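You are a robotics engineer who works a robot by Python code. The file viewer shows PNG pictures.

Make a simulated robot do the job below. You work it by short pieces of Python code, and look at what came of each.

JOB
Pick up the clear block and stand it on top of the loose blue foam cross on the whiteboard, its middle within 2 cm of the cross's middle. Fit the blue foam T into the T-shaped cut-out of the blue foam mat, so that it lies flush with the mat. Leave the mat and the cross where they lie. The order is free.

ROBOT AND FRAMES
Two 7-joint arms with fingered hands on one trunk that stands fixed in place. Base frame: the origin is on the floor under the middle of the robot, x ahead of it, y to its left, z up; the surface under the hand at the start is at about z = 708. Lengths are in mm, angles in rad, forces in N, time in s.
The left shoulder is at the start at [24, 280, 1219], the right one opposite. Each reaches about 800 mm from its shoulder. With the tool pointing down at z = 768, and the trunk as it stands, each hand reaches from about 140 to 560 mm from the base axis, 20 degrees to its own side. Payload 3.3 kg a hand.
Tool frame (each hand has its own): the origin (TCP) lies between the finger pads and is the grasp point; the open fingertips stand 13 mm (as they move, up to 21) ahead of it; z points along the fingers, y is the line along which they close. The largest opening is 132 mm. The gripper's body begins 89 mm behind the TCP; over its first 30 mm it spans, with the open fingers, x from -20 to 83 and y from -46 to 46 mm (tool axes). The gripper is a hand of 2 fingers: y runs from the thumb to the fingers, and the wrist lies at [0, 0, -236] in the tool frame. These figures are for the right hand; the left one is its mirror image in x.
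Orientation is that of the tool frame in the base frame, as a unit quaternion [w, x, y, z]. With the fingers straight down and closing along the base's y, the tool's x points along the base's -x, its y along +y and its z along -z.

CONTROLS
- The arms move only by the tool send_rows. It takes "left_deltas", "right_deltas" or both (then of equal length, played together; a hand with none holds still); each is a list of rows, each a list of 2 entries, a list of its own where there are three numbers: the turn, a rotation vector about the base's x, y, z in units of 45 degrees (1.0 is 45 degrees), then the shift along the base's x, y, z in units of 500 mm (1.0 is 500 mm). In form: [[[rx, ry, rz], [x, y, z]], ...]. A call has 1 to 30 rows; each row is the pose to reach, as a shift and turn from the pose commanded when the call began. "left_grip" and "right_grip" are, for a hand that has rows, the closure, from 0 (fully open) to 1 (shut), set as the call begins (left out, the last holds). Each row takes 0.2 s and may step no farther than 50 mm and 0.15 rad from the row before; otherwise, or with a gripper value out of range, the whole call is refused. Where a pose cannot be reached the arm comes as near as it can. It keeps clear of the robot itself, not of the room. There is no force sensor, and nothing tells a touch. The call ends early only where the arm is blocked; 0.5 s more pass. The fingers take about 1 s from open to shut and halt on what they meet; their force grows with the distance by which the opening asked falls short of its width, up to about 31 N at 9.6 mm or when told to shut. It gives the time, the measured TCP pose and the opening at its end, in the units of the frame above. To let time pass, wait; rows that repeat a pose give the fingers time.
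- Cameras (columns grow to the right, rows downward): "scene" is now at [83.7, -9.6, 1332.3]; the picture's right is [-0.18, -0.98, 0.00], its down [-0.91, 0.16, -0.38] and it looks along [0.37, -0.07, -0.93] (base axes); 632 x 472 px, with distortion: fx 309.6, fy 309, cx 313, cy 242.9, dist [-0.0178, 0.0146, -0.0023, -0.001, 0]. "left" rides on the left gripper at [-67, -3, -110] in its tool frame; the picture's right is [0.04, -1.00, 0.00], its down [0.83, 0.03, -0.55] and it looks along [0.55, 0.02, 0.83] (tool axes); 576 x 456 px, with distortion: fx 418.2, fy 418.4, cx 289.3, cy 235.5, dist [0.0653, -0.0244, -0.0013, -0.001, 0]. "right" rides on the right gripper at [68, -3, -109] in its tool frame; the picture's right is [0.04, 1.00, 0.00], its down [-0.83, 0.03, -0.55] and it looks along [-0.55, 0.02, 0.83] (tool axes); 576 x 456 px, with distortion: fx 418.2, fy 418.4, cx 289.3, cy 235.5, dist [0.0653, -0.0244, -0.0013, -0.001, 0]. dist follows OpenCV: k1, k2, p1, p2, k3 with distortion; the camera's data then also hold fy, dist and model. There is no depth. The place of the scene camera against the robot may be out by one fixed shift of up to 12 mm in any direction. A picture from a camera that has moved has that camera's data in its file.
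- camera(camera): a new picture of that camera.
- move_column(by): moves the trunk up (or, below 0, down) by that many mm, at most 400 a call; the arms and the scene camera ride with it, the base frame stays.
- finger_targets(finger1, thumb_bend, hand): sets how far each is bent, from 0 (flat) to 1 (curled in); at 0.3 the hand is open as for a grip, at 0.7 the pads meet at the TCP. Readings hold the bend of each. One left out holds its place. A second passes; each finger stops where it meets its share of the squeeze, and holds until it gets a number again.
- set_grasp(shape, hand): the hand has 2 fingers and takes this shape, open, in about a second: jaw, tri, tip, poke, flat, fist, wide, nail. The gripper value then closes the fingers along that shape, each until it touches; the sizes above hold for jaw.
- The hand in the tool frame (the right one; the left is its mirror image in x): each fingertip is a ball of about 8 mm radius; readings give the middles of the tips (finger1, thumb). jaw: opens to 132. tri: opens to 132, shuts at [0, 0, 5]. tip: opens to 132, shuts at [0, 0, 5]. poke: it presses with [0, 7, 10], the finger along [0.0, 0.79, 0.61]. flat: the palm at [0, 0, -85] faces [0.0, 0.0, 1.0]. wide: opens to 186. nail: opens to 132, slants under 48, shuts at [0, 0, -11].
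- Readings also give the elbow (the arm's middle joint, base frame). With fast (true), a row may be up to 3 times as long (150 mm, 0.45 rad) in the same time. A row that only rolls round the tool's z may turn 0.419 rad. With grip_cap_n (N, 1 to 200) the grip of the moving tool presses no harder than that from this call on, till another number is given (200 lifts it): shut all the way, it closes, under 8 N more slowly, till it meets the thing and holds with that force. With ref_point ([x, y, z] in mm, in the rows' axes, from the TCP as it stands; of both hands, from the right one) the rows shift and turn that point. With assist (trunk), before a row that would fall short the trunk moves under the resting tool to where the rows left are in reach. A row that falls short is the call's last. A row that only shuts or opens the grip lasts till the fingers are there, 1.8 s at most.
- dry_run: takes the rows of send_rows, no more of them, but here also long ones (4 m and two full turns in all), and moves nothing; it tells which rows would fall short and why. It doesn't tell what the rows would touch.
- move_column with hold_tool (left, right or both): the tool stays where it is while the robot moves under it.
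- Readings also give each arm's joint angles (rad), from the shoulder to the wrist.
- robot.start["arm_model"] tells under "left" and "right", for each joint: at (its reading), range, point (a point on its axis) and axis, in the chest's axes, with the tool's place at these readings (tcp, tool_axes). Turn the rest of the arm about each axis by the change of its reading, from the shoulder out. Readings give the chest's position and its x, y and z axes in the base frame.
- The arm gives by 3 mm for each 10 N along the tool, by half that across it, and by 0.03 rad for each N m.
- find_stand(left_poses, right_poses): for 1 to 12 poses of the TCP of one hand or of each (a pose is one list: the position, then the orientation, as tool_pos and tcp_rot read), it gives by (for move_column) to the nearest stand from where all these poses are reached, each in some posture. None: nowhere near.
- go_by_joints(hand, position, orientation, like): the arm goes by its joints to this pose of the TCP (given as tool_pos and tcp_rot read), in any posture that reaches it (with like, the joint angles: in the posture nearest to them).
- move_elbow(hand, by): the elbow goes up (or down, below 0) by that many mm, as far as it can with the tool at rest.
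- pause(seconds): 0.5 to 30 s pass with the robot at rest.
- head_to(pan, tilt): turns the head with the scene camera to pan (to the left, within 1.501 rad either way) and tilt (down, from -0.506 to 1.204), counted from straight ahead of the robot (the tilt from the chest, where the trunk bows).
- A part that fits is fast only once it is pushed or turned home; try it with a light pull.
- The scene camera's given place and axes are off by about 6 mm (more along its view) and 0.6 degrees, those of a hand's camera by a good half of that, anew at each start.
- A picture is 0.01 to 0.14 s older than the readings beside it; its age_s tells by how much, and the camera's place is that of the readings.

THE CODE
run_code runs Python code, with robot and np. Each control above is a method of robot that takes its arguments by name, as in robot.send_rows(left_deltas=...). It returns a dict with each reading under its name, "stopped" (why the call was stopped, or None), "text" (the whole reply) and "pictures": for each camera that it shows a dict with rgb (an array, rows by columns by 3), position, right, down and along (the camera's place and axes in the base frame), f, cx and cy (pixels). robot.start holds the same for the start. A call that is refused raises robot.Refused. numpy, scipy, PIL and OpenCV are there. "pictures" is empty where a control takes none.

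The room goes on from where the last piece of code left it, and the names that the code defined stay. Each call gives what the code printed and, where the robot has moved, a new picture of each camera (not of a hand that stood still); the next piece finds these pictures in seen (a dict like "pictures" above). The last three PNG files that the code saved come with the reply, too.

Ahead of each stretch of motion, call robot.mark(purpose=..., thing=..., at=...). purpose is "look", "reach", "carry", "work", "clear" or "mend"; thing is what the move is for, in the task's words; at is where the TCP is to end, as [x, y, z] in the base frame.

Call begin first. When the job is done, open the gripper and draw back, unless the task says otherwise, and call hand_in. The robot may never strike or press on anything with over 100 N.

Request:
begin()

```text
The code runs in /workdir/runs/start0.
time: 0.0
left_tool_pos: [319.2, 257.0, 1126.5]
left_tcp_rot: [-0.002, 0.0, 1.0, 0.001]
left_gripper_width: 131.9
left_shape: jaw
left_bend: [0.3, 0.3]
left_fingertips: [[0.2, 74.3, 5.6], [-0.4, -75.0, 5.0]]
left_joint angles: [2.499, 0.618, -1.904, 2.033, -1.459, 0.742, -1.81]
left_elbow: [185.3, 424.6, 1412.7]
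right_tool_pos: [345.4, -34.1, 995.1]
right_tcp_rot: [-0.001, 0.0, 1.0, 0.0]
right_gripper_width: 131.9
right_shape: jaw
right_bend: [0.3, 0.3]
right_fingertips: [[-1.0, 73.9, 4.8], [-0.3, -74.4, 5.6]]
right_joint angles: [2.192, -0.108, -2.007, 1.677, -1.004, 0.541, 1.808]
right_elbow: [269.0, -221.9, 1371.7]
trunk travel left (down, up): [-500.0, 261.0]
chest position: [6.8, 1.5, 1218.1]
chest axes: [[0.9997, -0.0002, -0.0231], [0.0002, 1.0, -0.0012], [0.0231, 0.0012, 0.9997]]
head pan, tilt: [-0.176, 1.183]
at 0 s; pictures: scene, right, left
```

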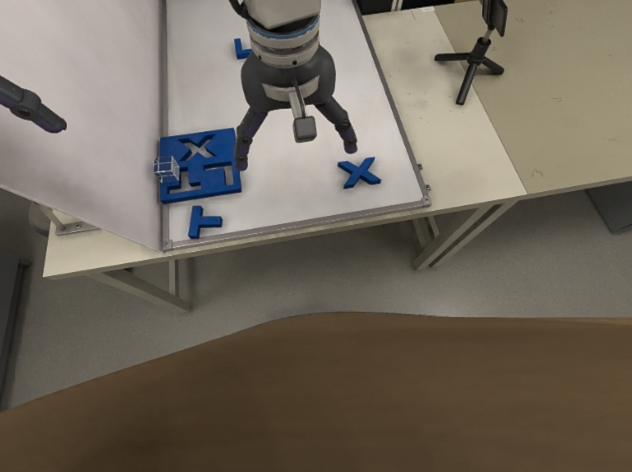

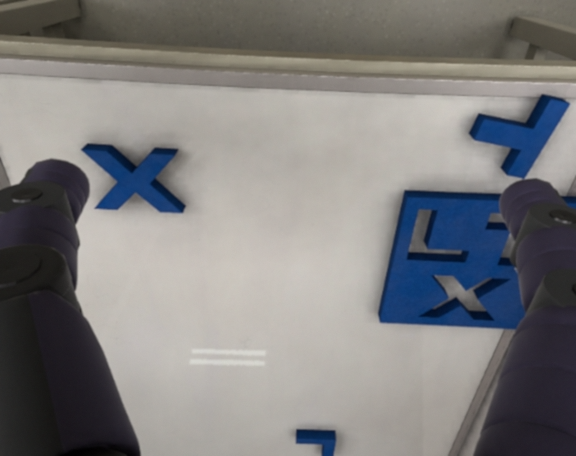

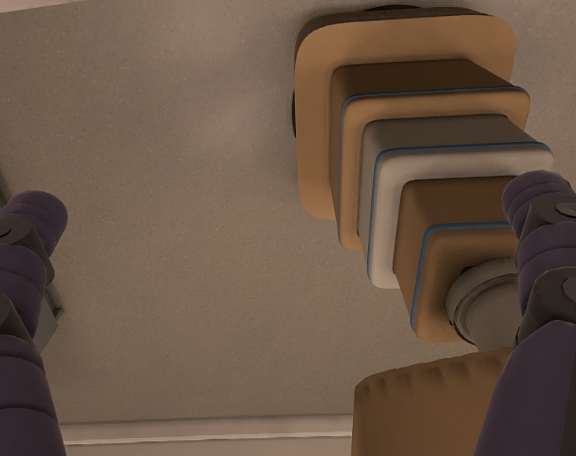

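```python
import cv2, json
from PIL import Image
S=robot.start
print(S.keys())
for k,p in S['pictures'].items():
    print(k,{a:(b if a!='rgb' else b.shape) for a,b in p.items()})
print(S['arm_model'])
def crop(p,box,s,name):
    im=Image.fromarray(p['rgb']).crop(box)
    im=im.resize((im.width*s,im.height*s),Image.BICUBIC); im.save(name)
crop(S['pictures']['scene'],(130,100,270,260),7,'a.png')
crop(S['pictures']['right'],(360,80,576,340),4,'b.png')
crop(S['pictures']['scene'],(0,0,632,472),2,'c.png')
```

```text
dict_keys(['stopped', 'text', 'time', 'left_tool_pos', 'left_tcp_rot', 'left_gripper_width', 'left_shape', 'left_bend', 'left_fingertips', 'left_joint angles', 'left_elbow', 'right_tool_pos', 'right_tcp_rot', 'right_gripper_width', 'right_shape', 'right_bend', 'right_fingertips', 'right_joint angles', 'right_elbow', 'trunk travel left (down, up)', 'chest position', 'chest axes', 'head pan, tilt', 'pictures', 'arm_model'])
scene {'position': array([  83.7,   -9.6, 1332.3]), 'right': array([-0.1752, -0.9845,  0.0018]), 'down': array([-0.9128,  0.1617, -0.375 ]), 'along': array([ 0.3689, -0.0673, -0.927 ]), 'f': 309.6, 'cx': 313.0, 'cy': 242.9, 'fy': 309.0, 'dist': array([-0.0178,  0.0146, -0.0023, -0.001 ,  0.    ]), 'model': 'radial', 'age_s': 0.039, 'rgb': (472, 632, 3)}
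right {'position': array([ 276.2,  -35.1, 1105. ]), 'right': array([-4.100e-02,  9.992e-01, -9.000e-04]), 'down': array([0.8331, 0.0347, 0.552 ]), 'along': array([ 0.5515,  0.0219, -0.8339]), 'f': 418.2, 'cx': 289.3, 'cy': 235.5, 'fy': 418.4, 'dist': array([ 0.0653, -0.0244, -0.0013, -0.001 ,  0.    ]), 'model': 'radial', 'age_s': 0.038, 'rgb': (456, 576, 3)}
left {'position': array([ 387.2,  253.5, 1234.3]), 'right': array([-0.0419, -0.9991,  0.001 ]), 'down': array([-0.8321,  0.0355,  0.5536]), 'along': array([-0.5531,  0.0224, -0.8328]), 'f': 418.2, 'cx': 289.3, 'cy': 235.5, 'fy': 418.4, 'dist': array([ 0.0653, -0.0244, -0.0013, -0.001 ,  0.    ]), 'model': 'radial', 'age_s': 0.042, 'rgb': (456, 576, 3)}
{'left': {'at': [2.49914, 0.61785, -1.90503, 2.03348, -1.45979, 0.74229, -1.8106], 'range': [[-1.15192, 2.96706], [-0.40143, 2.56563], [-2.56563, 2.56563], [0.03491, 2.51327], [-1.46608, 1.46608], [-2.00713, 2.00713], [-3.00197, 3.00197]], 'point': [[15.8, 212.7, 1.2], [15.8, 278.7, 1.2], [58.3, 329.3, 58.5], [174.1, 425.4, 198.8], [255.4, 242.7, 203.6], [303.2, 254.1, 152.6], [304.6, 254.2, 97.7]], 'axis': [[0.0, -1.0, -0.0012], [-0.8026, -0.0008, 0.5965], [-0.4862, -0.5785, -0.6549], [0.6449, 0.2683, -0.7157], [-0.6983, -0.1738, -0.6944], [-0.2373, 0.9714, -0.0045], [-0.0255, -0.0016, 0.9997]], 'slides': [False, False, False, False, False, False, False], 'tcp': [309.2, 254.5, -83.6], 'tool_axes': [[-0.9997, 0.0001, -0.0255], [0.0001, 1.0, 0.0016], [0.0255, 0.0016, -0.9997]]}, 'right': {'at': [2.19144, -0.10769, -2.008, 1.67656, -1.00322, 0.54053, 1.80799], 'range': [[-1.15192, 2.96706], [-0.40143, 2.56563], [-2.56563, 2.56563], [0.03491, 2.51327], [-1.46608, 1.46608], [-2.00713, 2.00713], [-3.00197, 3.00197]], 'point': [[15.8, -215.7, 0.6], [15.8, -281.7, 0.6], [86.3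, -272.4, 51.3], [255.5, -225.1, 158.5], [295.0, -44.2, 82.8], [331.9, -35.6, 23.1], [333.3, -35.5, -31.9]], 'axis': [[0.0, -1.0, -0.0012], [0.5844, 0.001, -0.8115], [0.8068, 0.1068, 0.5811], [-0.5664, 0.42, 0.7091], [0.82, 0.2015, 0.5357], [-0.2352, 0.9719, -0.0055], [0.0254, 0.0005, -0.9997]], 'slides': [False, False, False, False, False, False, False], 'tcp': [337.9, -35.4, -213.2], 'tool_axes': [[-0.9997, -0.0003, -0.0254], [-0.0003, 1.0, 0.0005], [0.0254, 0.0005, -0.9997]]}}
at 0 s; pictures: a.png, b.png, c.png
```

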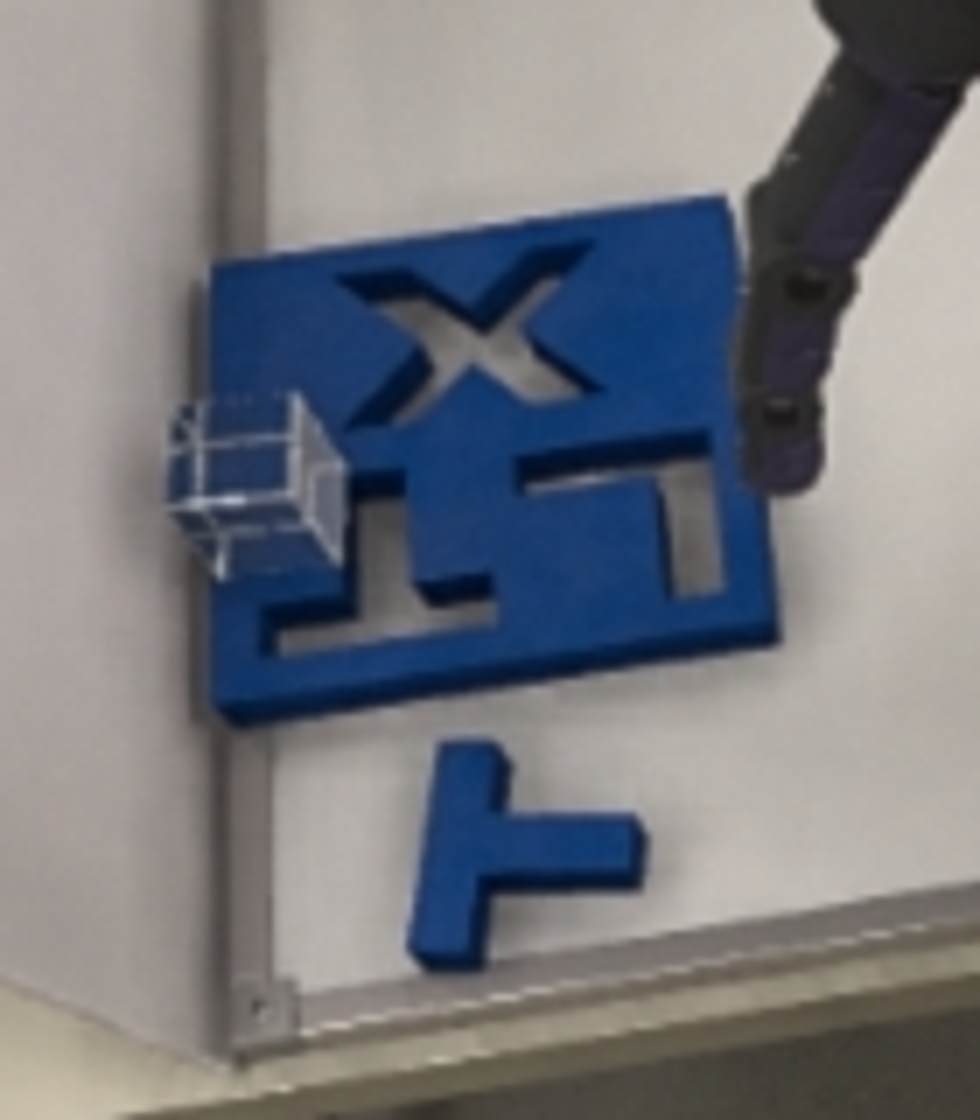

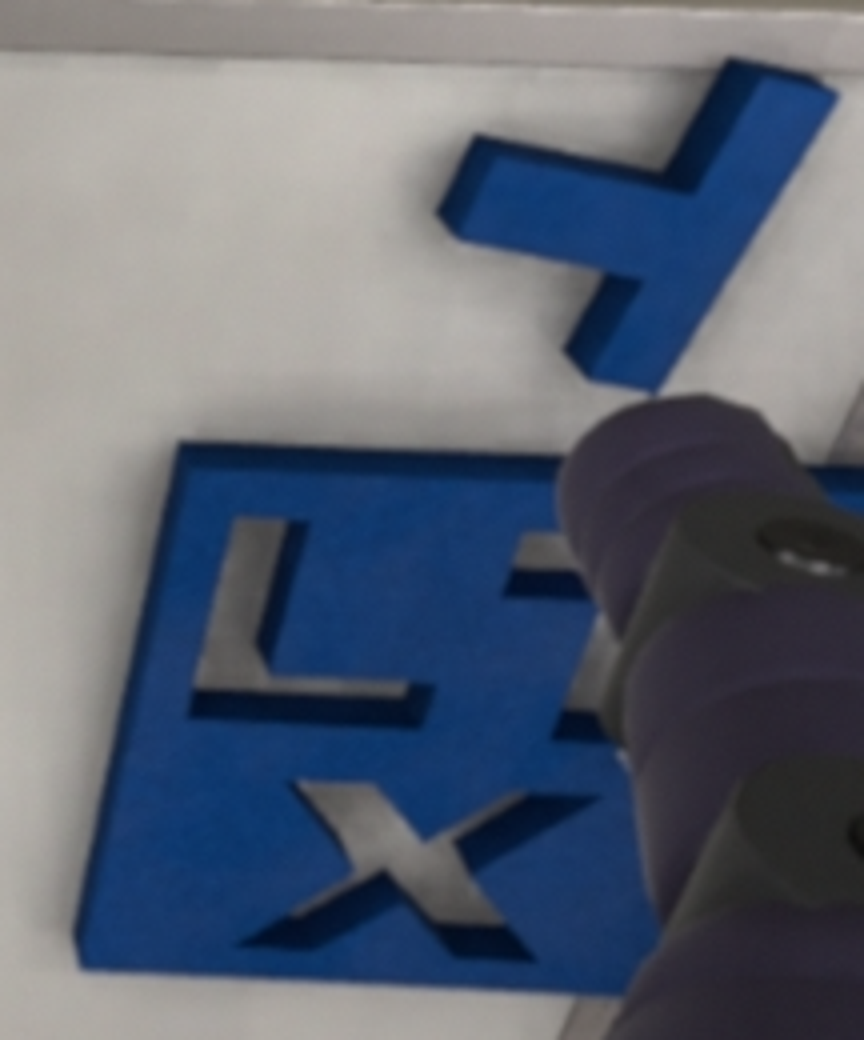

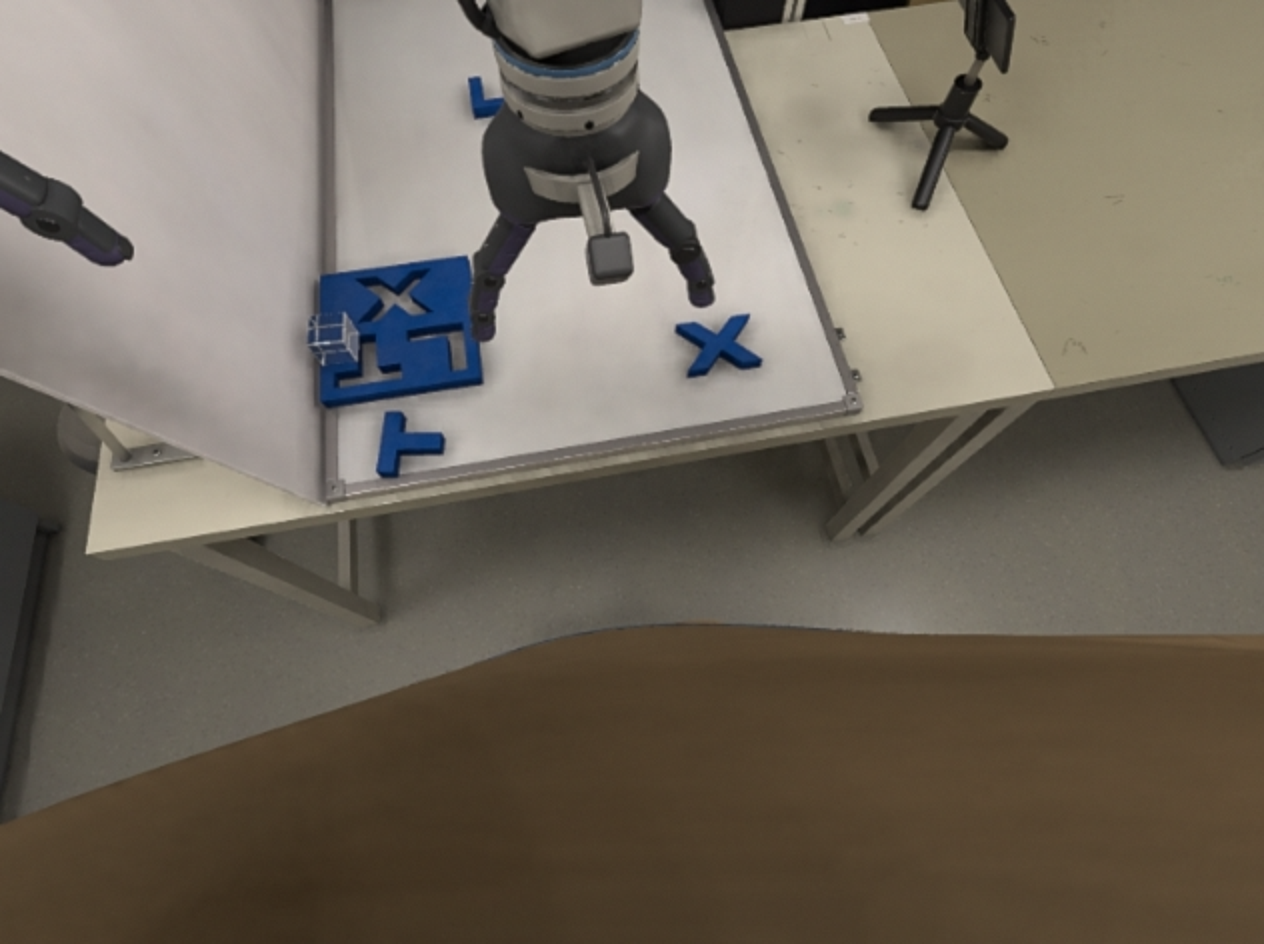

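```python
def K(p): return np.array([[p['f'],0,p['cx']],[0,p['fy'],p['cy']],[0,0,1.]])
def Rc(p):
    R=np.array([p['right'],p['down'],p['along']],float).T
    u,_,vt=np.linalg.svd(R); return u@vt
def ray(p,uv):
    n=cv2.undistortPoints(np.array([[uv]],float),K(p),np.array(p['dist'],float))[0,0]
    d=Rc(p)@np.array([n[0],n[1],1.]); return np.array(p['position'],float),d/np.linalg.norm(d)
def onz(p,uv,z):
    o,d=ray(p,uv); return o+d*(z-o[2])/d[2]
def proj(p,P):
    P=np.atleast_2d(np.array(P,float)); c=(P-p['position'])@Rc(p)
    return cv2.projectPoints(c,np.zeros(3),np.zeros(3),K(p),np.array(p['dist'],float))[0][:,0]
def tri(*obs):
    A=np.zeros((3,3));b=np.zeros(3);rs=[]
    for p,uv in obs:
        o,d=ray(p,uv);M=np.eye(3)-np.outer(d,d);A+=M;b+=M@o;rs.append((o,d))
    X=np.linalg.solve(A,b)
    return X.round(1),[round(np.linalg.norm(np.cross(X-o,d)),1) for o,d in rs]
sc=S['pictures']['scene'];rc=S['pictures']['right']
def a(u,v): return (130+(u+.5)/7-.5,100+(v+.5)/7-.5)
def b(u,v): return (360+(u+.5)/4-.5,80+(v+.5)/4-.5)
print('mat far right',tri((sc,a(725,196)),(rc,b(83,968))))
print('mat near right',tri((sc,a(778,622)),(rc,b(188,470))))
print('L far right',tri((sc,a(710,431)),(rc,b(189,716))))
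print('L far left',tri((sc,a(514,457)),(rc,b(421,729))))
print('T stem far',tri((sc,a(635,815)),(rc,b(461,238))))
print('T bar near left',tri((sc,a(408,945)),(rc,b(836,97))))
print('T bar far left',tri((sc,a(441,741)),(rc,b(657,391))))
for n,uv in dict(wallfoot_near=(165,252),wall_far=(165,10),wb_near_right=(430,205)).items(): print(n,onz(sc,uv,708).round())
for z in (708,720,750):
  print(z,[onz(sc,a(*uv),z).round() for uv in [(170,505),(290,495),(297,395),(180,405),(222,578),(340,565),(345,465)]])
print(onz(sc,(359,172),720),onz(rc,(138,182),720))
crop(sc,(140,140,200,200),16,'a.png')
crop(sc,(0,130,200,300),6,'b.png')
crop(rc,(60,120,220,240),6,'c.png')
```

```text
mat far right (array([620.8,  81.6, 764.2]), [np.float64(5.3), np.float64(5.3)])
mat near right (array([448.6,  75.6, 779.1]), [np.float64(1.5), np.float64(1.5)])
L far right (array([518.5,  89.9, 778.4]), [np.float64(3.5), np.float64(3.5)])
L far left (array([530.3, 154. , 764.4]), [np.float64(3.5), np.float64(3.5)])
T stem far (array([398. , 124.1, 768.6]), [np.float64(1.1), np.float64(1.1)])
T bar near left (array([369.6, 191.6, 763.7]), [np.float64(1.8), np.float64(1.8)])
T bar far left (array([434.7, 180.3, 762.9]), [np.float64(2.2), np.float64(2.2)])
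wallfoot_near [366. 262. 708.]
wall_far [1185.  262.  708.]
wb_near_right [ 378. -336.  708.]
708 [array([580., 289., 708.]), array([577., 248., 708.]), array([619., 246., 708.]), array([622., 286., 708.]), array([547., 271., 708.]), array([545., 232., 708.]), array([586., 229., 708.])]
720 [array([571., 283., 720.]), array([568., 243., 720.]), array([609., 241., 720.]), array([612., 280., 720.]), array([538., 266., 720.]), array([537., 227., 720.]), array([577., 225., 720.])]
750 [array([547., 269., 750.]), array([544., 231., 750.]), array([583., 228., 750.]), array([586., 266., 750.]), array([516., 252., 750.]), array([514., 215., 750.]), array([552., 213., 750.])]
[ 485.89709365 -192.29149278  720.        ] [ 472.63435871 -180.12590109  720.        ]
at 0 s; pictures: a.png, b.png, c.png
```

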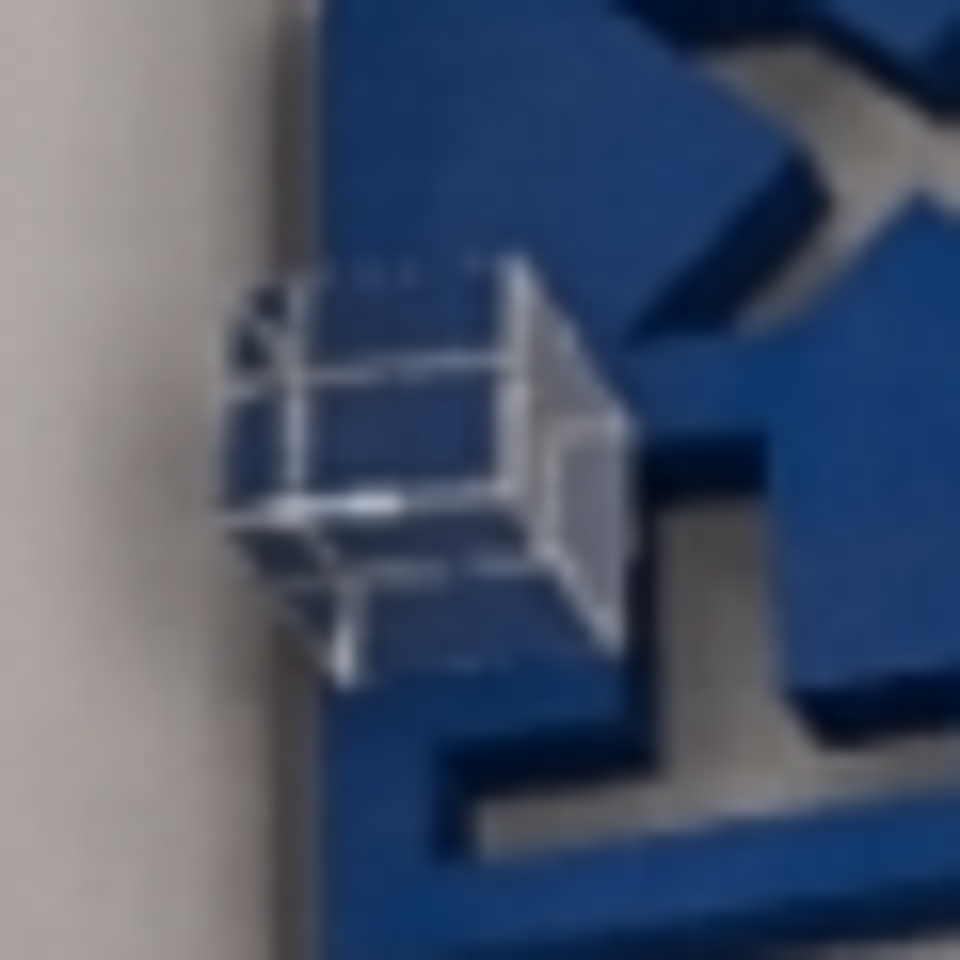

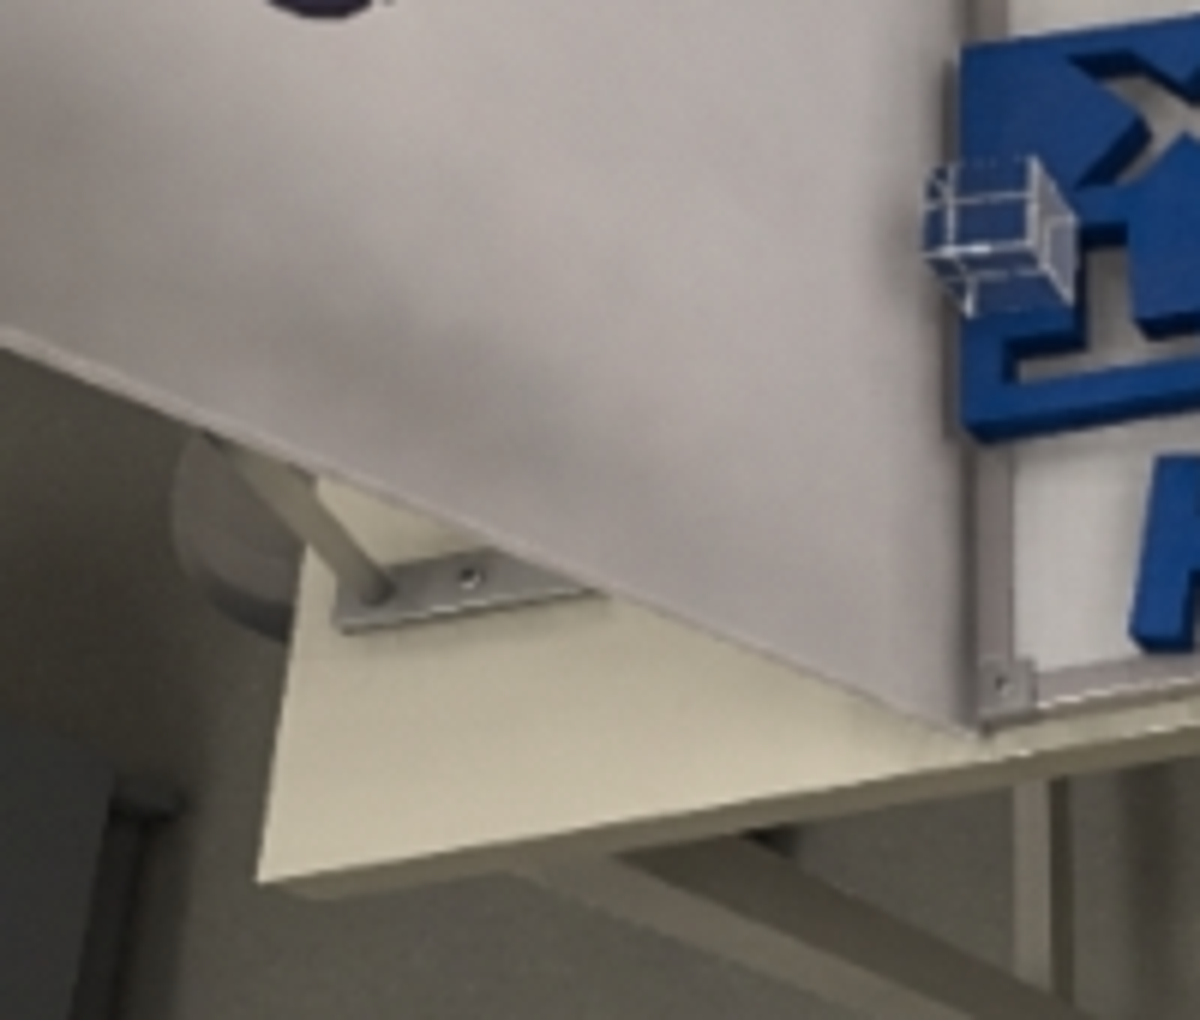

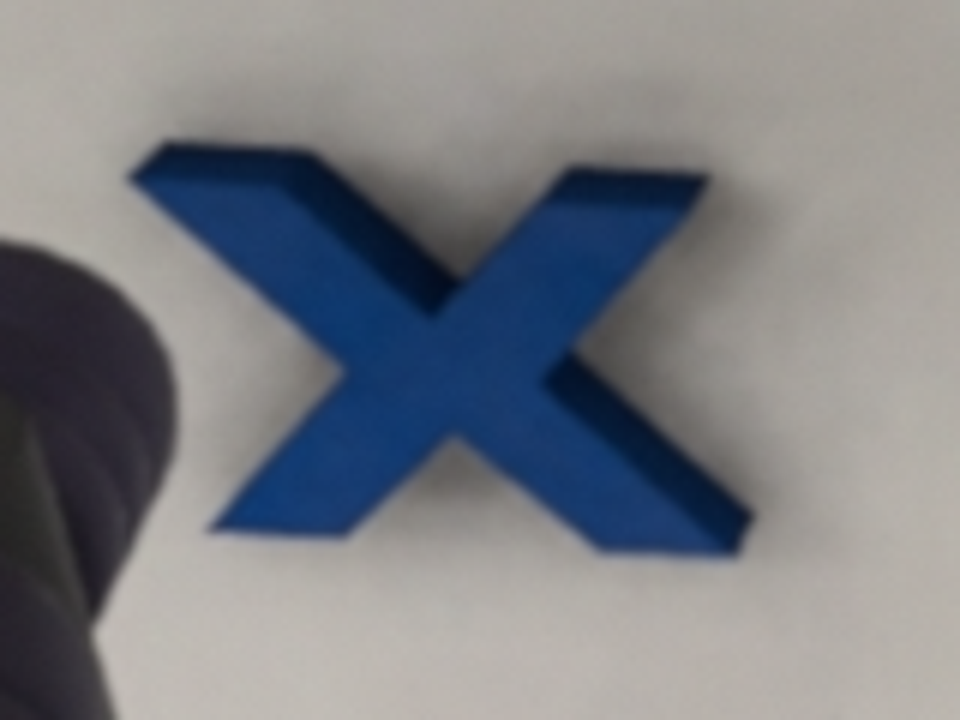

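```python
from scipy.spatial.transform import Rotation as Rot
from scipy.optimize import least_squares
np.set_printoptions(suppress=True,precision=2,linewidth=160)
def c_(u,v): return (60+(u+.5)/6-.5,120+(v+.5)/6-.5)
def height(p,top,bot,zb):
    B=onz(p,bot,zb)
    r=least_squares(lambda h:(proj(p,B+[0,0,h[0]])[0]-top),[10.]); return r.x[0].round(1),r.fun.round(1)
print('thick T',height(rc,b(461,238),b(437,211),708),height(rc,b(590,379),b(564,350),708),height(rc,b(693,192),b(664,172),708))
print('thick X',height(rc,c_(128,178),c_(165,143),708),height(rc,c_(436,317),c_(466,281),708),height(rc,c_(738,555),c_(755,515),708))
print('thick mat',height(rc,b(83,968),b(75,935),708),height(rc,b(189,716),b(194,688),708),height(rc,b(421,729),b(407,697),708))
zt=720
for n,uv in dict(Tstem_far=b(461,238),Tstem_near=b(497,160),Tin_near=b(693,192),Tin_far=b(640,282),Tbar_far_r=b(590,379),Tbar_far_l=b(657,391),Tbar_near_l=b(836,97),Tbar_near_r=b(765,80),mat_fr=b(83,968),mat_nr=b(188,470),cut_barR_far=b(503,596),cut_barR_near=b(522,535),cut_stemR=b(553,739),cross=c_(445,375)).items(): print(n,onz(rc,uv,zt))
print('scene')
for n,uv in dict(Tstem_far=a(635,815),Tbar_far_l=a(441,741),Tbar_near_l=a(408,945),mat_fr=a(725,196),mat_nr=a(778,622),mat_fl=a(211,268),mat_nl=a(210,703),cut_barR_far=a(493,573),cut_barR_near=a(497,625),cut_barL_far=a(259,607),cut_barL_near=a(259,658),cut_stemR=a(404,467),cut_inR=a(414,583),cross=(359,171)).items(): print(n,onz(sc,uv,zt))
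def quat(R):
    q=Rot.from_matrix(R).as_quat(); return [float(q[3]),float(q[0]),float(q[1]),float(q[2])]
def Rq(q): return Rot.from_quat([q[1],q[2],q[3],q[0]]).as_matrix()
R0=np.diag([-1.,1,-1])
def Rz(d): return Rot.from_euler('z',d,degrees=True).as_matrix()
def Rx(d): return Rot.from_euler('x',d,degrees=True).as_matrix()
def Ry(d): return Rot.from_euler('y',d,degrees=True).as_matrix()
def pose(p,R): return [float(x) for x in p]+quat(R)
for hand in('left','right'):
  for nm,p,R in [('block',(545,250,745),Rz(-90)@R0),('block t20',(545,250,745),Rx(20)@Rz(-90)@R0),('block t45',(545,250,745),Rx(45)@Rz(-90)@R0),('block +90 t45',(545,250,745),Rx(45)@Rz(90)@R0),('cross',(475,-180,745),R0),('cut',(520,215,725),Rz(-90)@R0),('T',(410,180,725),R0)]:
    try:
        r=robot.find_stand(**{hand+'_poses':[pose(p,R)]}); print(hand,nm,r['text'])
    except Exception as e: print(hand,nm,'ERR',e)
```

```text
thick T (np.float64(16.9), array([ 0.4, -0.4])) (np.float64(16.1), array([ 0.4, -0.4])) (np.float64(14.2), array([-0. ,  0.1]))
thick X (np.float64(14.8), array([-0.1, -0.1])) (np.float64(15.0), array([0.4, 0.3])) (np.float64(14.3), array([0., 0.]))
thick mat (np.float64(14.6), array([ 0.1, -0. ])) (np.float64(10.9), array([ 3.5, -1.4])) (np.float64(14.4), array([ 0.9, -0.5]))
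Tstem_far [414.48 146.05 720.  ]
Tstem_near [395.88 148.75 720.  ]
Tin_near [402.05 195.62 720.  ]
Tin_far [424.04 191.32 720.  ]
Tbar_far_r [449.41 188.05 720.  ]
Tbar_far_l [452.11 205.41 720.  ]
Tbar_near_l [379.86 218.86 720.  ]
Tbar_near_r [376.57 201.89 720.  ]
mat_fr [657.22  96.11 720.  ]
mat_nr [478.25  94.49 720.  ]
cut_barR_far [513.31 186.12 720.  ]
cut_barR_near [494.29 185.32 720.  ]
cut_stemR [560.57 214.4  720.  ]
cross [ 472.93 -184.36  720.  ]
scene
Tstem_far [426.25 136.49 720.  ]
Tbar_far_l [463.7  196.07 720.  ]
Tbar_near_l [393.33 208.43 720.  ]
mat_fr [670.38  88.58 720.  ]
mat_nr [489.26  85.66 720.  ]
mat_fl [669.54 270.19 720.  ]
mat_nl [490.72 269.25 720.  ]
cut_barR_far [524.57 177.05 720.  ]
cut_barR_near [504.15 176.57 720.  ]
cut_barL_far [524.7  253.58 720.  ]
cut_barL_near [505.02 253.6  720.  ]
cut_stemR [572.34 205.07 720.  ]
cut_inR [525.2  202.98 720.  ]
cross [ 488.63 -192.94  720.  ]
left block by: -300.0
left block t20 by: -300.0
left block t45 by: None
left block +90 t45 by: None
left cross by: None
left cut by: -300.0
left T by: -100.0
right block by: None
right block t20 by: None
right block t45 by: None
right block +90 t45 by: None
right cross by: -200.0
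right cut by: None
right T by: None
at 0 s; pictures: scene
```

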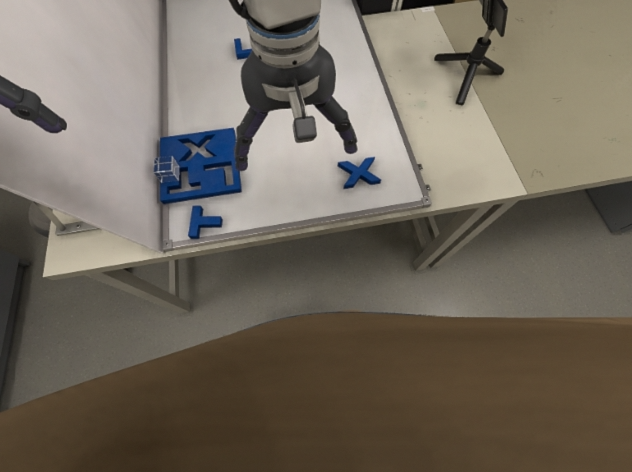

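```python
AM=S['arm_model']
def fk_chest(hand,q,full=False):
    m=AM[hand];R=np.eye(3);t=np.zeros(3);pts=[]
    for i in range(7):
        ax=np.array(m['axis'][i]);ax/=np.linalg.norm(ax);p=np.array(m['point'][i])
        pts.append(R@p+t)
        Ri=Rot.from_rotvec(ax*(q[i]-m['at'][i])).as_matrix()
        t=R@(p-Ri@p)+t;R=R@Ri
    P=R@np.array(m['tcp'])+t;RR=R@np.array(m['tool_axes']).T
    return (P,RR,np.array(pts)) if full else (P,RR)
C0=np.array(S['chest position']);CA=np.array(S['chest axes']).T
def fk(hand,q,C=C0,A=CA):
    P,R,pts=fk_chest(hand,q,True);return C+A@P,A@R,pts@A.T+C
print(fk('left',S['left_joint angles'])); print(fk('right',S['right_joint angles'])[:2])
for x in (560,580,600,630,660,700,750):
    print(x,robot.find_stand(left_poses=[pose((x,280,745),Rz(-90)@R0)])['text'])
for t in (20,25,30,35,40):
    print('block',t,robot.find_stand(left_poses=[pose((545,255,748),Rx(t)@Rz(-90)@R0)])['text'],robot.find_stand(left_poses=[pose((545,255,748),Rx(t)@Rz(90)@R0)])['text'])
for t in (20,25,30,35,40,45):
    print('cross',t,[robot.find_stand(left_poses=[pose((473,-184,748),Rz(y)@Rx(t)@Rz(s)@R0)])['text'] for y in(-135,-155) for s in (-90,90)])
```

```text
(array([ 314.26,  255.4 , 1127.29]), array([[-1.,  0.,  0.],
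       [ 0.,  1., -0.],
       [-0., -0., -1.]]), array([[  22.67,  214.2 , 1218.68],
       [  22.68,  280.2 , 1218.6 ],
       [  66.5 ,  330.87, 1274.83],
       [ 185.52,  427.13, 1412.29],
       [ 266.83,  244.41, 1415.65],
       [ 313.48,  255.62, 1363.56],
       [ 313.67,  255.58, 1308.65]]))
(array([339.38, -34.12, 997.44]), array([[-1., -0.,  0.],
       [-0.,  1., -0.],
       [-0., -0., -1.]]))
560 by: -200.0
580 by: -300.0
600 by: None
630 by: None
660 by: None
700 by: None
750 by: None
block 20 by: -200.0 by: -300.0
block 25 by: -300.0 by: -200.0
block 30 by: -300.0 by: -200.0
block 35 by: -200.0 by: -300.0
block 40 by: None by: None
cross 20 ['by: None', 'by: None', 'by: None', 'by: None']
cross 25 ['by: None', 'by: None', 'by: None', 'by: None']
cross 30 ['by: None', 'by: None', 'by: None', 'by: None']
cross 35 ['by: None', 'by: None', 'by: None', 'by: None']
cross 40 ['by: None', 'by: None', 'by: None', 'by: None']
cross 45 ['by: None', 'by: None', 'by: None', 'by: None']
at 0 s; pictures: scene
```

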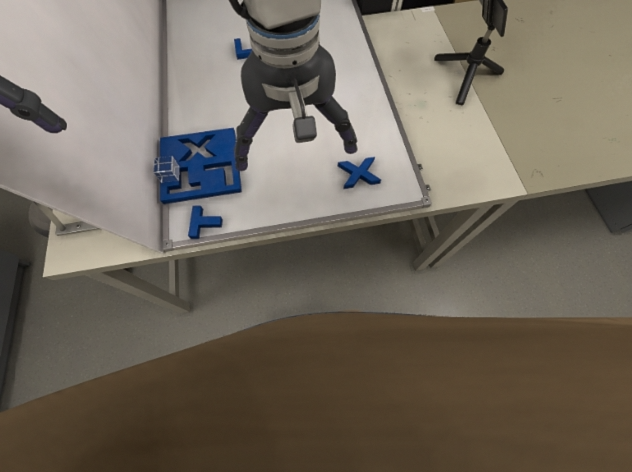

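```python
rng=np.random.default_rng(0)
def lims(hand): return np.array(AM[hand]['range']).T
def ik(hand,P,R,dz=0,q0=None,n=8,w=0.0):
    lo,hi=lims(hand);best=None;sols=[]
    for k in range(n):
        s=np.clip(q0,lo+1e-3,hi-1e-3) if (q0 is not None and k==0) else rng.uniform(lo,hi)
        def f(q):
            p,r,_=fk(hand,q,C0+[0,0,dz]); return np.r_[p+[5,0,-1]-P,200*Rot.from_matrix(r@R.T).as_rotvec(),w*(q-s)]
        r=least_squares(f,s,bounds=(lo,hi),max_nfev=60)
        e=np.linalg.norm(r.fun[:6]); sols.append((e,r.x))
    sols.sort(key=lambda s:s[0]);return sols
import time
t0=time.time()
for t in (30,40,50,60):
  for y in (-135,-160):
    s=ik('left',np.array((473,-184,748)),Rz(y)@Rx(t)@Rz(-90)@R0,-250,n=4)
    print(t,y,round(s[0][0],1),s[0][1])
print(time.time()-t0)
for t in (40,50,60,70):
    print('cross',t,[robot.find_stand(left_poses=[pose((473,-184,748),Rz(y)@Rx(t)@Rz(s)@R0)])['text'] for y in(-120,-140,-160,-180) for s in (-90,90)])
```

```text
30 -135 18.8 [ 1.71 -0.4  -1.59  0.89 -1.06 -0.14  0.49]
30 -160 12.7 [ 1.84 -0.4  -1.96  0.83 -0.73  0.39  0.3 ]
40 -135 0.0 [ 1.36 -0.38 -1.08  0.95 -1.12 -0.75  0.09]
40 -160 0.0 [ 1.36 -0.37 -0.85  0.71 -1.16 -0.51 -0.57]
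50 -135 0.0 [ 0.78 -0.39 -0.72  1.35 -0.52 -1.22 -0.9 ]
50 -160 56.4 [ 1.5  -0.4   2.57  0.03  1.12  0.09  1.88]
60 -135 0.0 [ 1.41 -0.11 -1.6   1.46 -0.53 -0.77  0.27]
60 -160 0.0 [ 1.11 -0.06 -1.06  1.25 -0.77 -0.35 -0.52]
3.642151117324829
cross 40 ['by: None', 'by: None', 'by: None', 'by: None', 'by: None', 'by: None', 'by: None', 'by: -400.0']
cross 50 ['by: None', 'by: None', 'by: None', 'by: None', 'by: -100.0', 'by: None', 'by: -400.0', 'by: -400.0']
cross 60 ['by: None', 'by: None', 'by: None', 'by: None', 'by: None', 'by: None', 'by: -400.0', 'by: -400.0']
cross 70 ['by: None', 'by: None', 'by: -100.0', 'by: None', 'by: -200.0', 'by: -200.0', 'by: -400.0', 'by: -400.0']
at 0 s; pictures: scene
```

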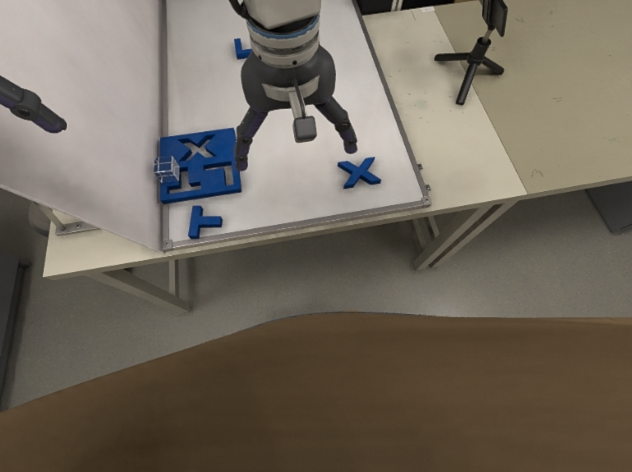

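```python
def Y(d): return Rz(d)@R0
L=[('block',(545,255,748),-90),('mid',(430,10,735),-90),('mid2',(430,10,735),-135),('mid3',(430,10,735),-180),('T A',(412,180,722),-190),('cut A',(527,225,730),-90),('T B',(412,180,722),-100),('cut B',(527,225,730),0),('T B2',(412,180,722),80),('cut B2',(527,225,730),180)]
for nm,p,y in L:
    s=ik('left',np.array(p),Y(y),-250,q0=np.array(S['left_joint angles']),n=3,w=0.01)
    print(nm,robot.find_stand(left_poses=[pose(p,Y(y))])['text'])
    for e,q in s:
        if e<2: print('    ',q,fk('left',q,C0+[0,0,-250])[2][3])
for nm,p,y in [('mid',(430,10,735),0),('mid',(430,10,735),45),('mid',(430,10,735),-45),('cross',(473,-184,748),0)]:
    s=ik('right',np.array(p),Y(y),-250,q0=np.array(S['right_joint angles']),n=2,w=0.01)
    print(nm,y,robot.find_stand(right_poses=[pose(p,Y(y))])['text'])
    for e,q in s:
        if e<2: print('    ',q,fk('right',q,C0+[0,0,-250])[2][3])
```

```text
block by: -300.0
mid by: -500.0
     [ 2.17 -0.36 -2.41  1.19 -0.69  0.86 -3.  ] [ 256.86  160.92 1097.21]
mid2 by: -500.0
     [ 1.93 -0.33 -1.97  0.88 -1.38  0.57  1.99] [ 278.19  161.71 1047.81]
mid3 by: -500.0
T A by: -100.0
     [ 1.87  0.34 -1.76  1.6  -1.47  0.26  1.08] [ 297.22  351.18 1040.62]
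     [ 1.88  0.34 -1.79  1.61 -1.44  0.27  1.08] [ 296.28  350.67 1044.58]
cut A by: -300.0
     [ 1.82 -0.06 -2.28  0.46 -1.46  0.75  2.05] [ 308.65  241.44 1016.67]
T B by: -100.0
cut B by: -300.0
     [ 1.85 -0.03 -2.28  0.56 -1.4   0.74 -2.58] [ 308.31  251.22 1024.9 ]
     [ 1.88 -0.   -2.31  0.66 -1.33  0.76 -2.5 ] [ 307.19  259.29 1033.52]
     [ 1.56  0.03  0.07  0.03 -1.46 -1.65  3.  ] [314.34 290.72 988.82]
T B2 by: -100.0
     [ 1.95  0.33 -1.89  1.63 -1.35  0.32 -0.46] [ 292.55  347.9  1059.07]
     [ 1.93  0.33 -1.87  1.63 -1.37  0.31 -0.46] [ 293.52  348.71 1055.51]
cut B2 by: -300.0
     [ 1.83 -0.04 -2.27  0.51 -1.44  0.74  0.51] [ 308.6   246.05 1020.33]
mid 0 by: -500.0
     [ 2.06 -0.4  -2.25  0.99 -1.01  0.82  1.48] [ 261.86 -146.24 1070.55]
mid 45 by: -500.0
     [ 2.06 -0.4  -2.25  0.99 -1.01  0.82  0.7 ] [ 261.86 -146.24 1070.55]
mid -45 by: -500.0
     [ 2.06 -0.4  -2.25  0.99 -1.01  0.82  2.27] [ 261.86 -146.23 1070.55]
cross 0 by: -200.0
     [ 2.1   0.13 -2.25  1.29 -1.12  0.64  1.13] [ 286.41 -295.8  1094.08]
     [ 1.97  0.17 -1.98  1.18 -1.4   0.47  0.97] [ 297.61 -303.92 1065.51]
at 0 s; pictures: scene
```

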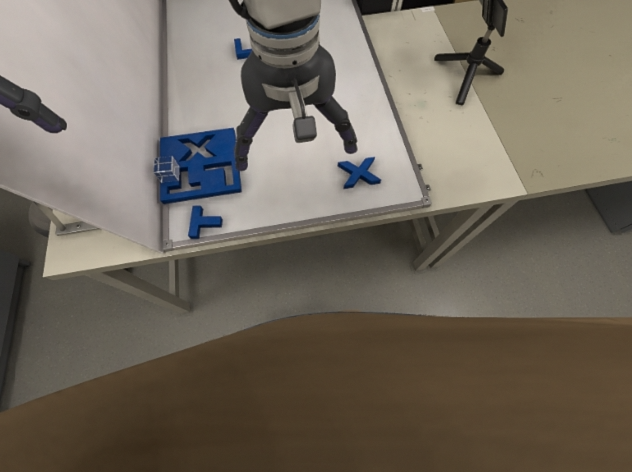

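```python
def fs(**k): return robot.find_stand(**k)['text'].replace('by: ','')
for x in (410,450):
    for y in (20,50,80,110):
        print(x,y,'L',fs(left_poses=[pose((x,y,735),Y(225))]),'R',[fs(right_poses=[pose((x,y,735),Rz(45)@Ry(-t)@R0)]) for t in (0,15,25,35)])
print('cross',[fs(right_poses=[pose((473,-184,750),Rz(15)@Ry(-t)@R0)]) for t in (0,15,25,35)])
r=robot.dry_run(left_deltas=[[[0,0,2],[.1,-.04,0]],[[0,0,4],[.2,-.08,0]],[[0,0,6],[.3,-.12,0]]]);print(r['text'])
```

```text
410 20 L -400.0 R ['-500.0', '-100.0', '-100.0', '-100.0']
410 50 L -200.0 R ['None', '-200.0', '-100.0', '-100.0']
410 80 L -100.0 R ['None', '-200.0', '-200.0', '-100.0']
410 110 L -100.0 R ['None', 'None', '-200.0', '-100.0']
450 20 L -200.0 R ['-500.0', '-200.0', '-100.0', '-100.0']
450 50 L -200.0 R ['None', '-300.0', '-200.0', '-100.0']
450 80 L -300.0 R ['None', 'None', '-200.0', '-200.0']
450 110 L -200.0 R ['None', 'None', '-400.0', '-200.0']
cross ['-200.0', '-100.0', '0.0', '0.0']
every row is in reach
left fingertips at the last pose, as now bent (base frame): [[542.0, 196.0, 1121.0], [393.0, 196.0, 1121.0]]
at 0 s; pictures: scene
```

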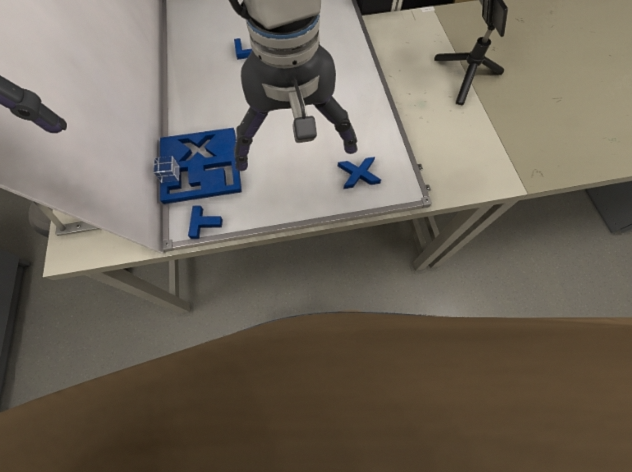

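```python
robot.mark(purpose='look',thing='blue foam mat and the board beside it',at=[319,257,1126])
r=robot.head_to(pan=0.2,tilt=0.72)
print(r['text'])
sc2=robot.camera(camera='scene')['pictures']['scene']
crop(sc2,(0,0,632,472),2,'c.png')
```

```text
time: 1.3
left_tool_pos: [319.2, 257.4, 1126.3]
left_tcp_rot: [-0.002, 0.0, 1.0, 0.0]
left_gripper_width: 131.9
left_shape: jaw
left_bend: [0.3, 0.3]
left_fingertips: [[0.2, 74.3, 5.6], [-0.4, -75.0, 5.0]]
left_joint angles: [2.499, 0.62, -1.906, 2.033, -1.461, 0.742, -1.813]
left_elbow: [185.3, 424.6, 1412.7]
right_tool_pos: [345.5, -33.7, 994.9]
right_tcp_rot: [-0.001, 0.0, 1.0, -0.001]
right_gripper_width: 131.9
right_shape: jaw
right_bend: [0.3, 0.3]
right_fingertips: [[-1.0, 73.9, 4.8], [-0.3, -74.4, 5.6]]
right_joint angles: [2.19, -0.11, -2.009, 1.674, -1.004, 0.543, 1.806]
right_elbow: [269.0, -221.9, 1371.7]
trunk travel left (down, up): [-500.0, 261.0]
chest position: [6.8, 1.5, 1218.1]
chest axes: [[0.9997, 0.0, -0.0232], [0.0, 1.0, -0.0013], [0.0232, 0.0013, 0.9997]]
head pan, tilt: [0.202, 0.723]
at 1 s; pictures: scene, c.png
```

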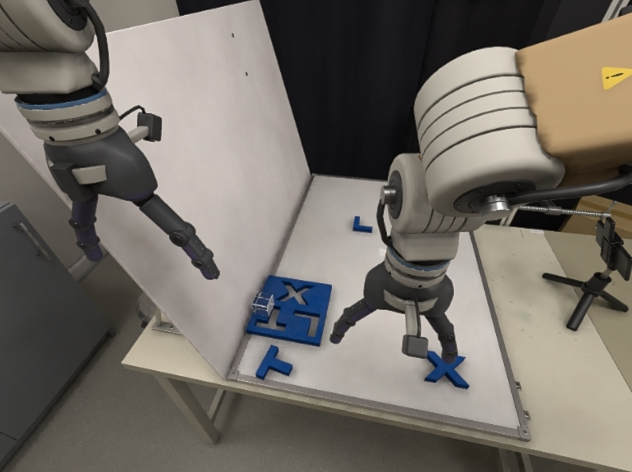

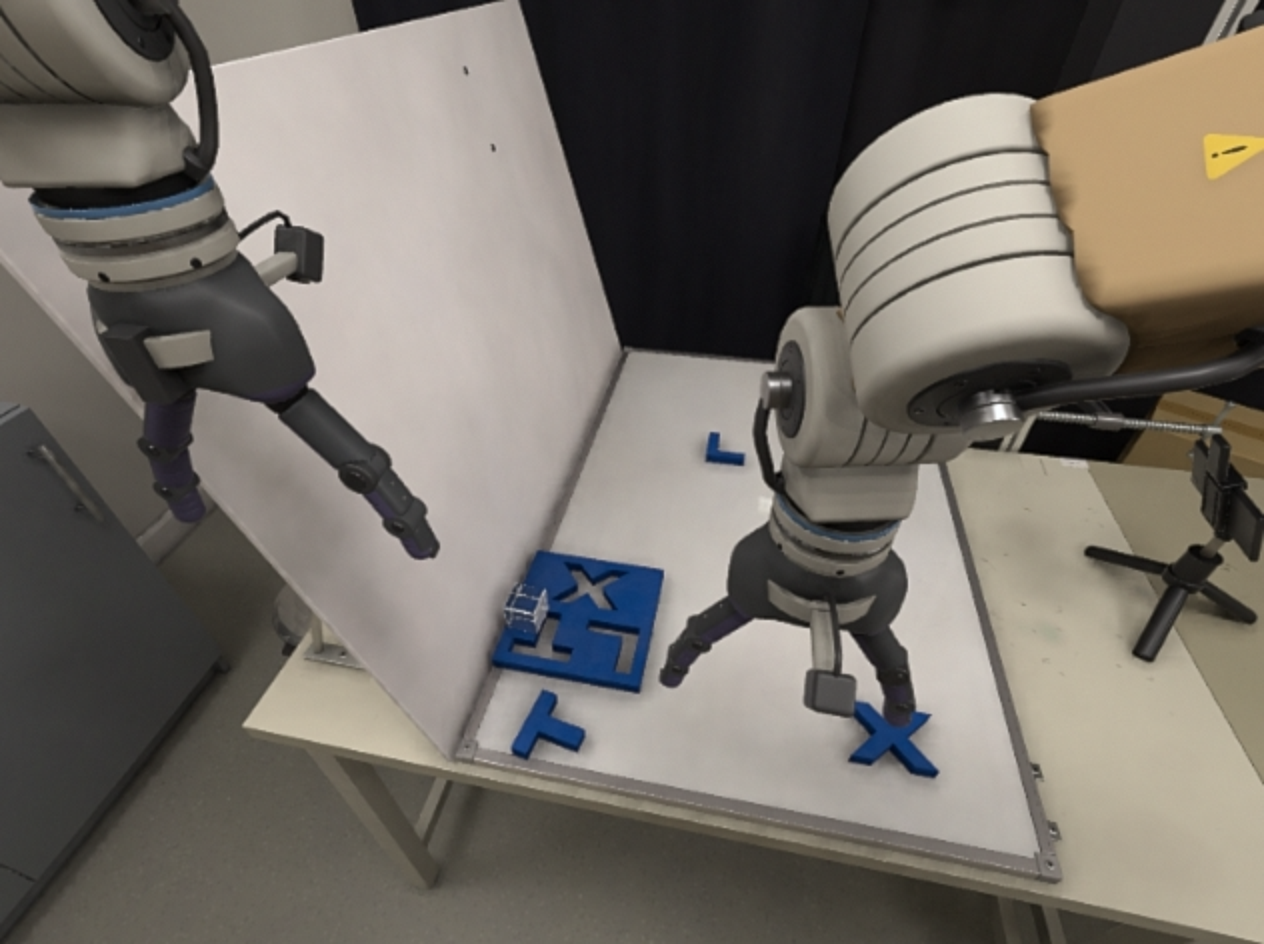

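```python
print({k:v for k,v in sc2.items() if k!='rgb'})
print('left cam px',proj(sc2,[387.2,253.5,1234.3])*2,'right cam px',proj(sc2,[276.2,-35.1,1105])*2,'ltcp',proj(sc2,[319,257,1126])*2, 'ltips',proj(sc2,[[319,331.5,1121],[319,182,1121]])*2,'rtips',proj(sc2,[[346,40,990],[346,-108,990]])*2)
def onx(p,uv,x):
    o,d=ray(p,uv); return o+d*(x-o[0])/d[0]
h=lambda u,v:((u+.5)/2-.5,(v+.5)/2-.5)
f0=onz(sc2,h(450,757),695);f1=onz(sc2,h(622,348),708);print(f0,f1)
for uv in [(300,595),(200,480),(0,255)]: print(onx(sc2,h(*uv),f0[0]))
print(onx(sc2,h(519,0),f1[0]))
for n,uv in dict(mat_fl=(538,551),mat_fr=(664,569),mat_nr=(642,683),mat_nl=(494,657),cross=(892,736)).items(): print(n,onz(sc2,h(*uv),723))
crop(sc2,(0,60,230,300),4,'a.png');crop(sc2,(230,260,350,390),8,'b.png')
```

```text
{'position': array([ 116.5,   21.3, 1370.1]), 'right': array([ 0.2 , -0.98,  0.  ]), 'down': array([-0.65, -0.13, -0.75]), 'along': array([ 0.73,  0.15, -0.66]), 'f': 309.6, 'cx': 313.0, 'cy': 242.9, 'fy': 309.0, 'dist': array([-0.02,  0.01, -0.  , -0.  ,  0.  ]), 'model': 'radial', 'age_s': 0.021}
left cam px [[294.86 284.21]] right cam px [[814.58 705.94]] ltcp [[286.02 520.06]] ltips [[174.86 507.68]
 [412.08 546.31]] rtips [[666.16 678.75]
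 [890.39 718.65]]
[380.63 273.65 695.  ] [1286.2   270.63  708.  ]
[380.63 354.17 958.7 ]
[ 380.63  385.76 1080.84]
[ 380.63  427.75 1237.63]
[1286.2   432.14 1297.27]
mat_fl [671.1  261.97 723.  ]
mat_fr [673.93  82.81 723.  ]
mat_nr [496.65  80.45 723.  ]
mat_nl [495.04 261.2  723.  ]
cross [ 487.12 -197.88  723.  ]
at 1 s; pictures: a.png, b.png
```

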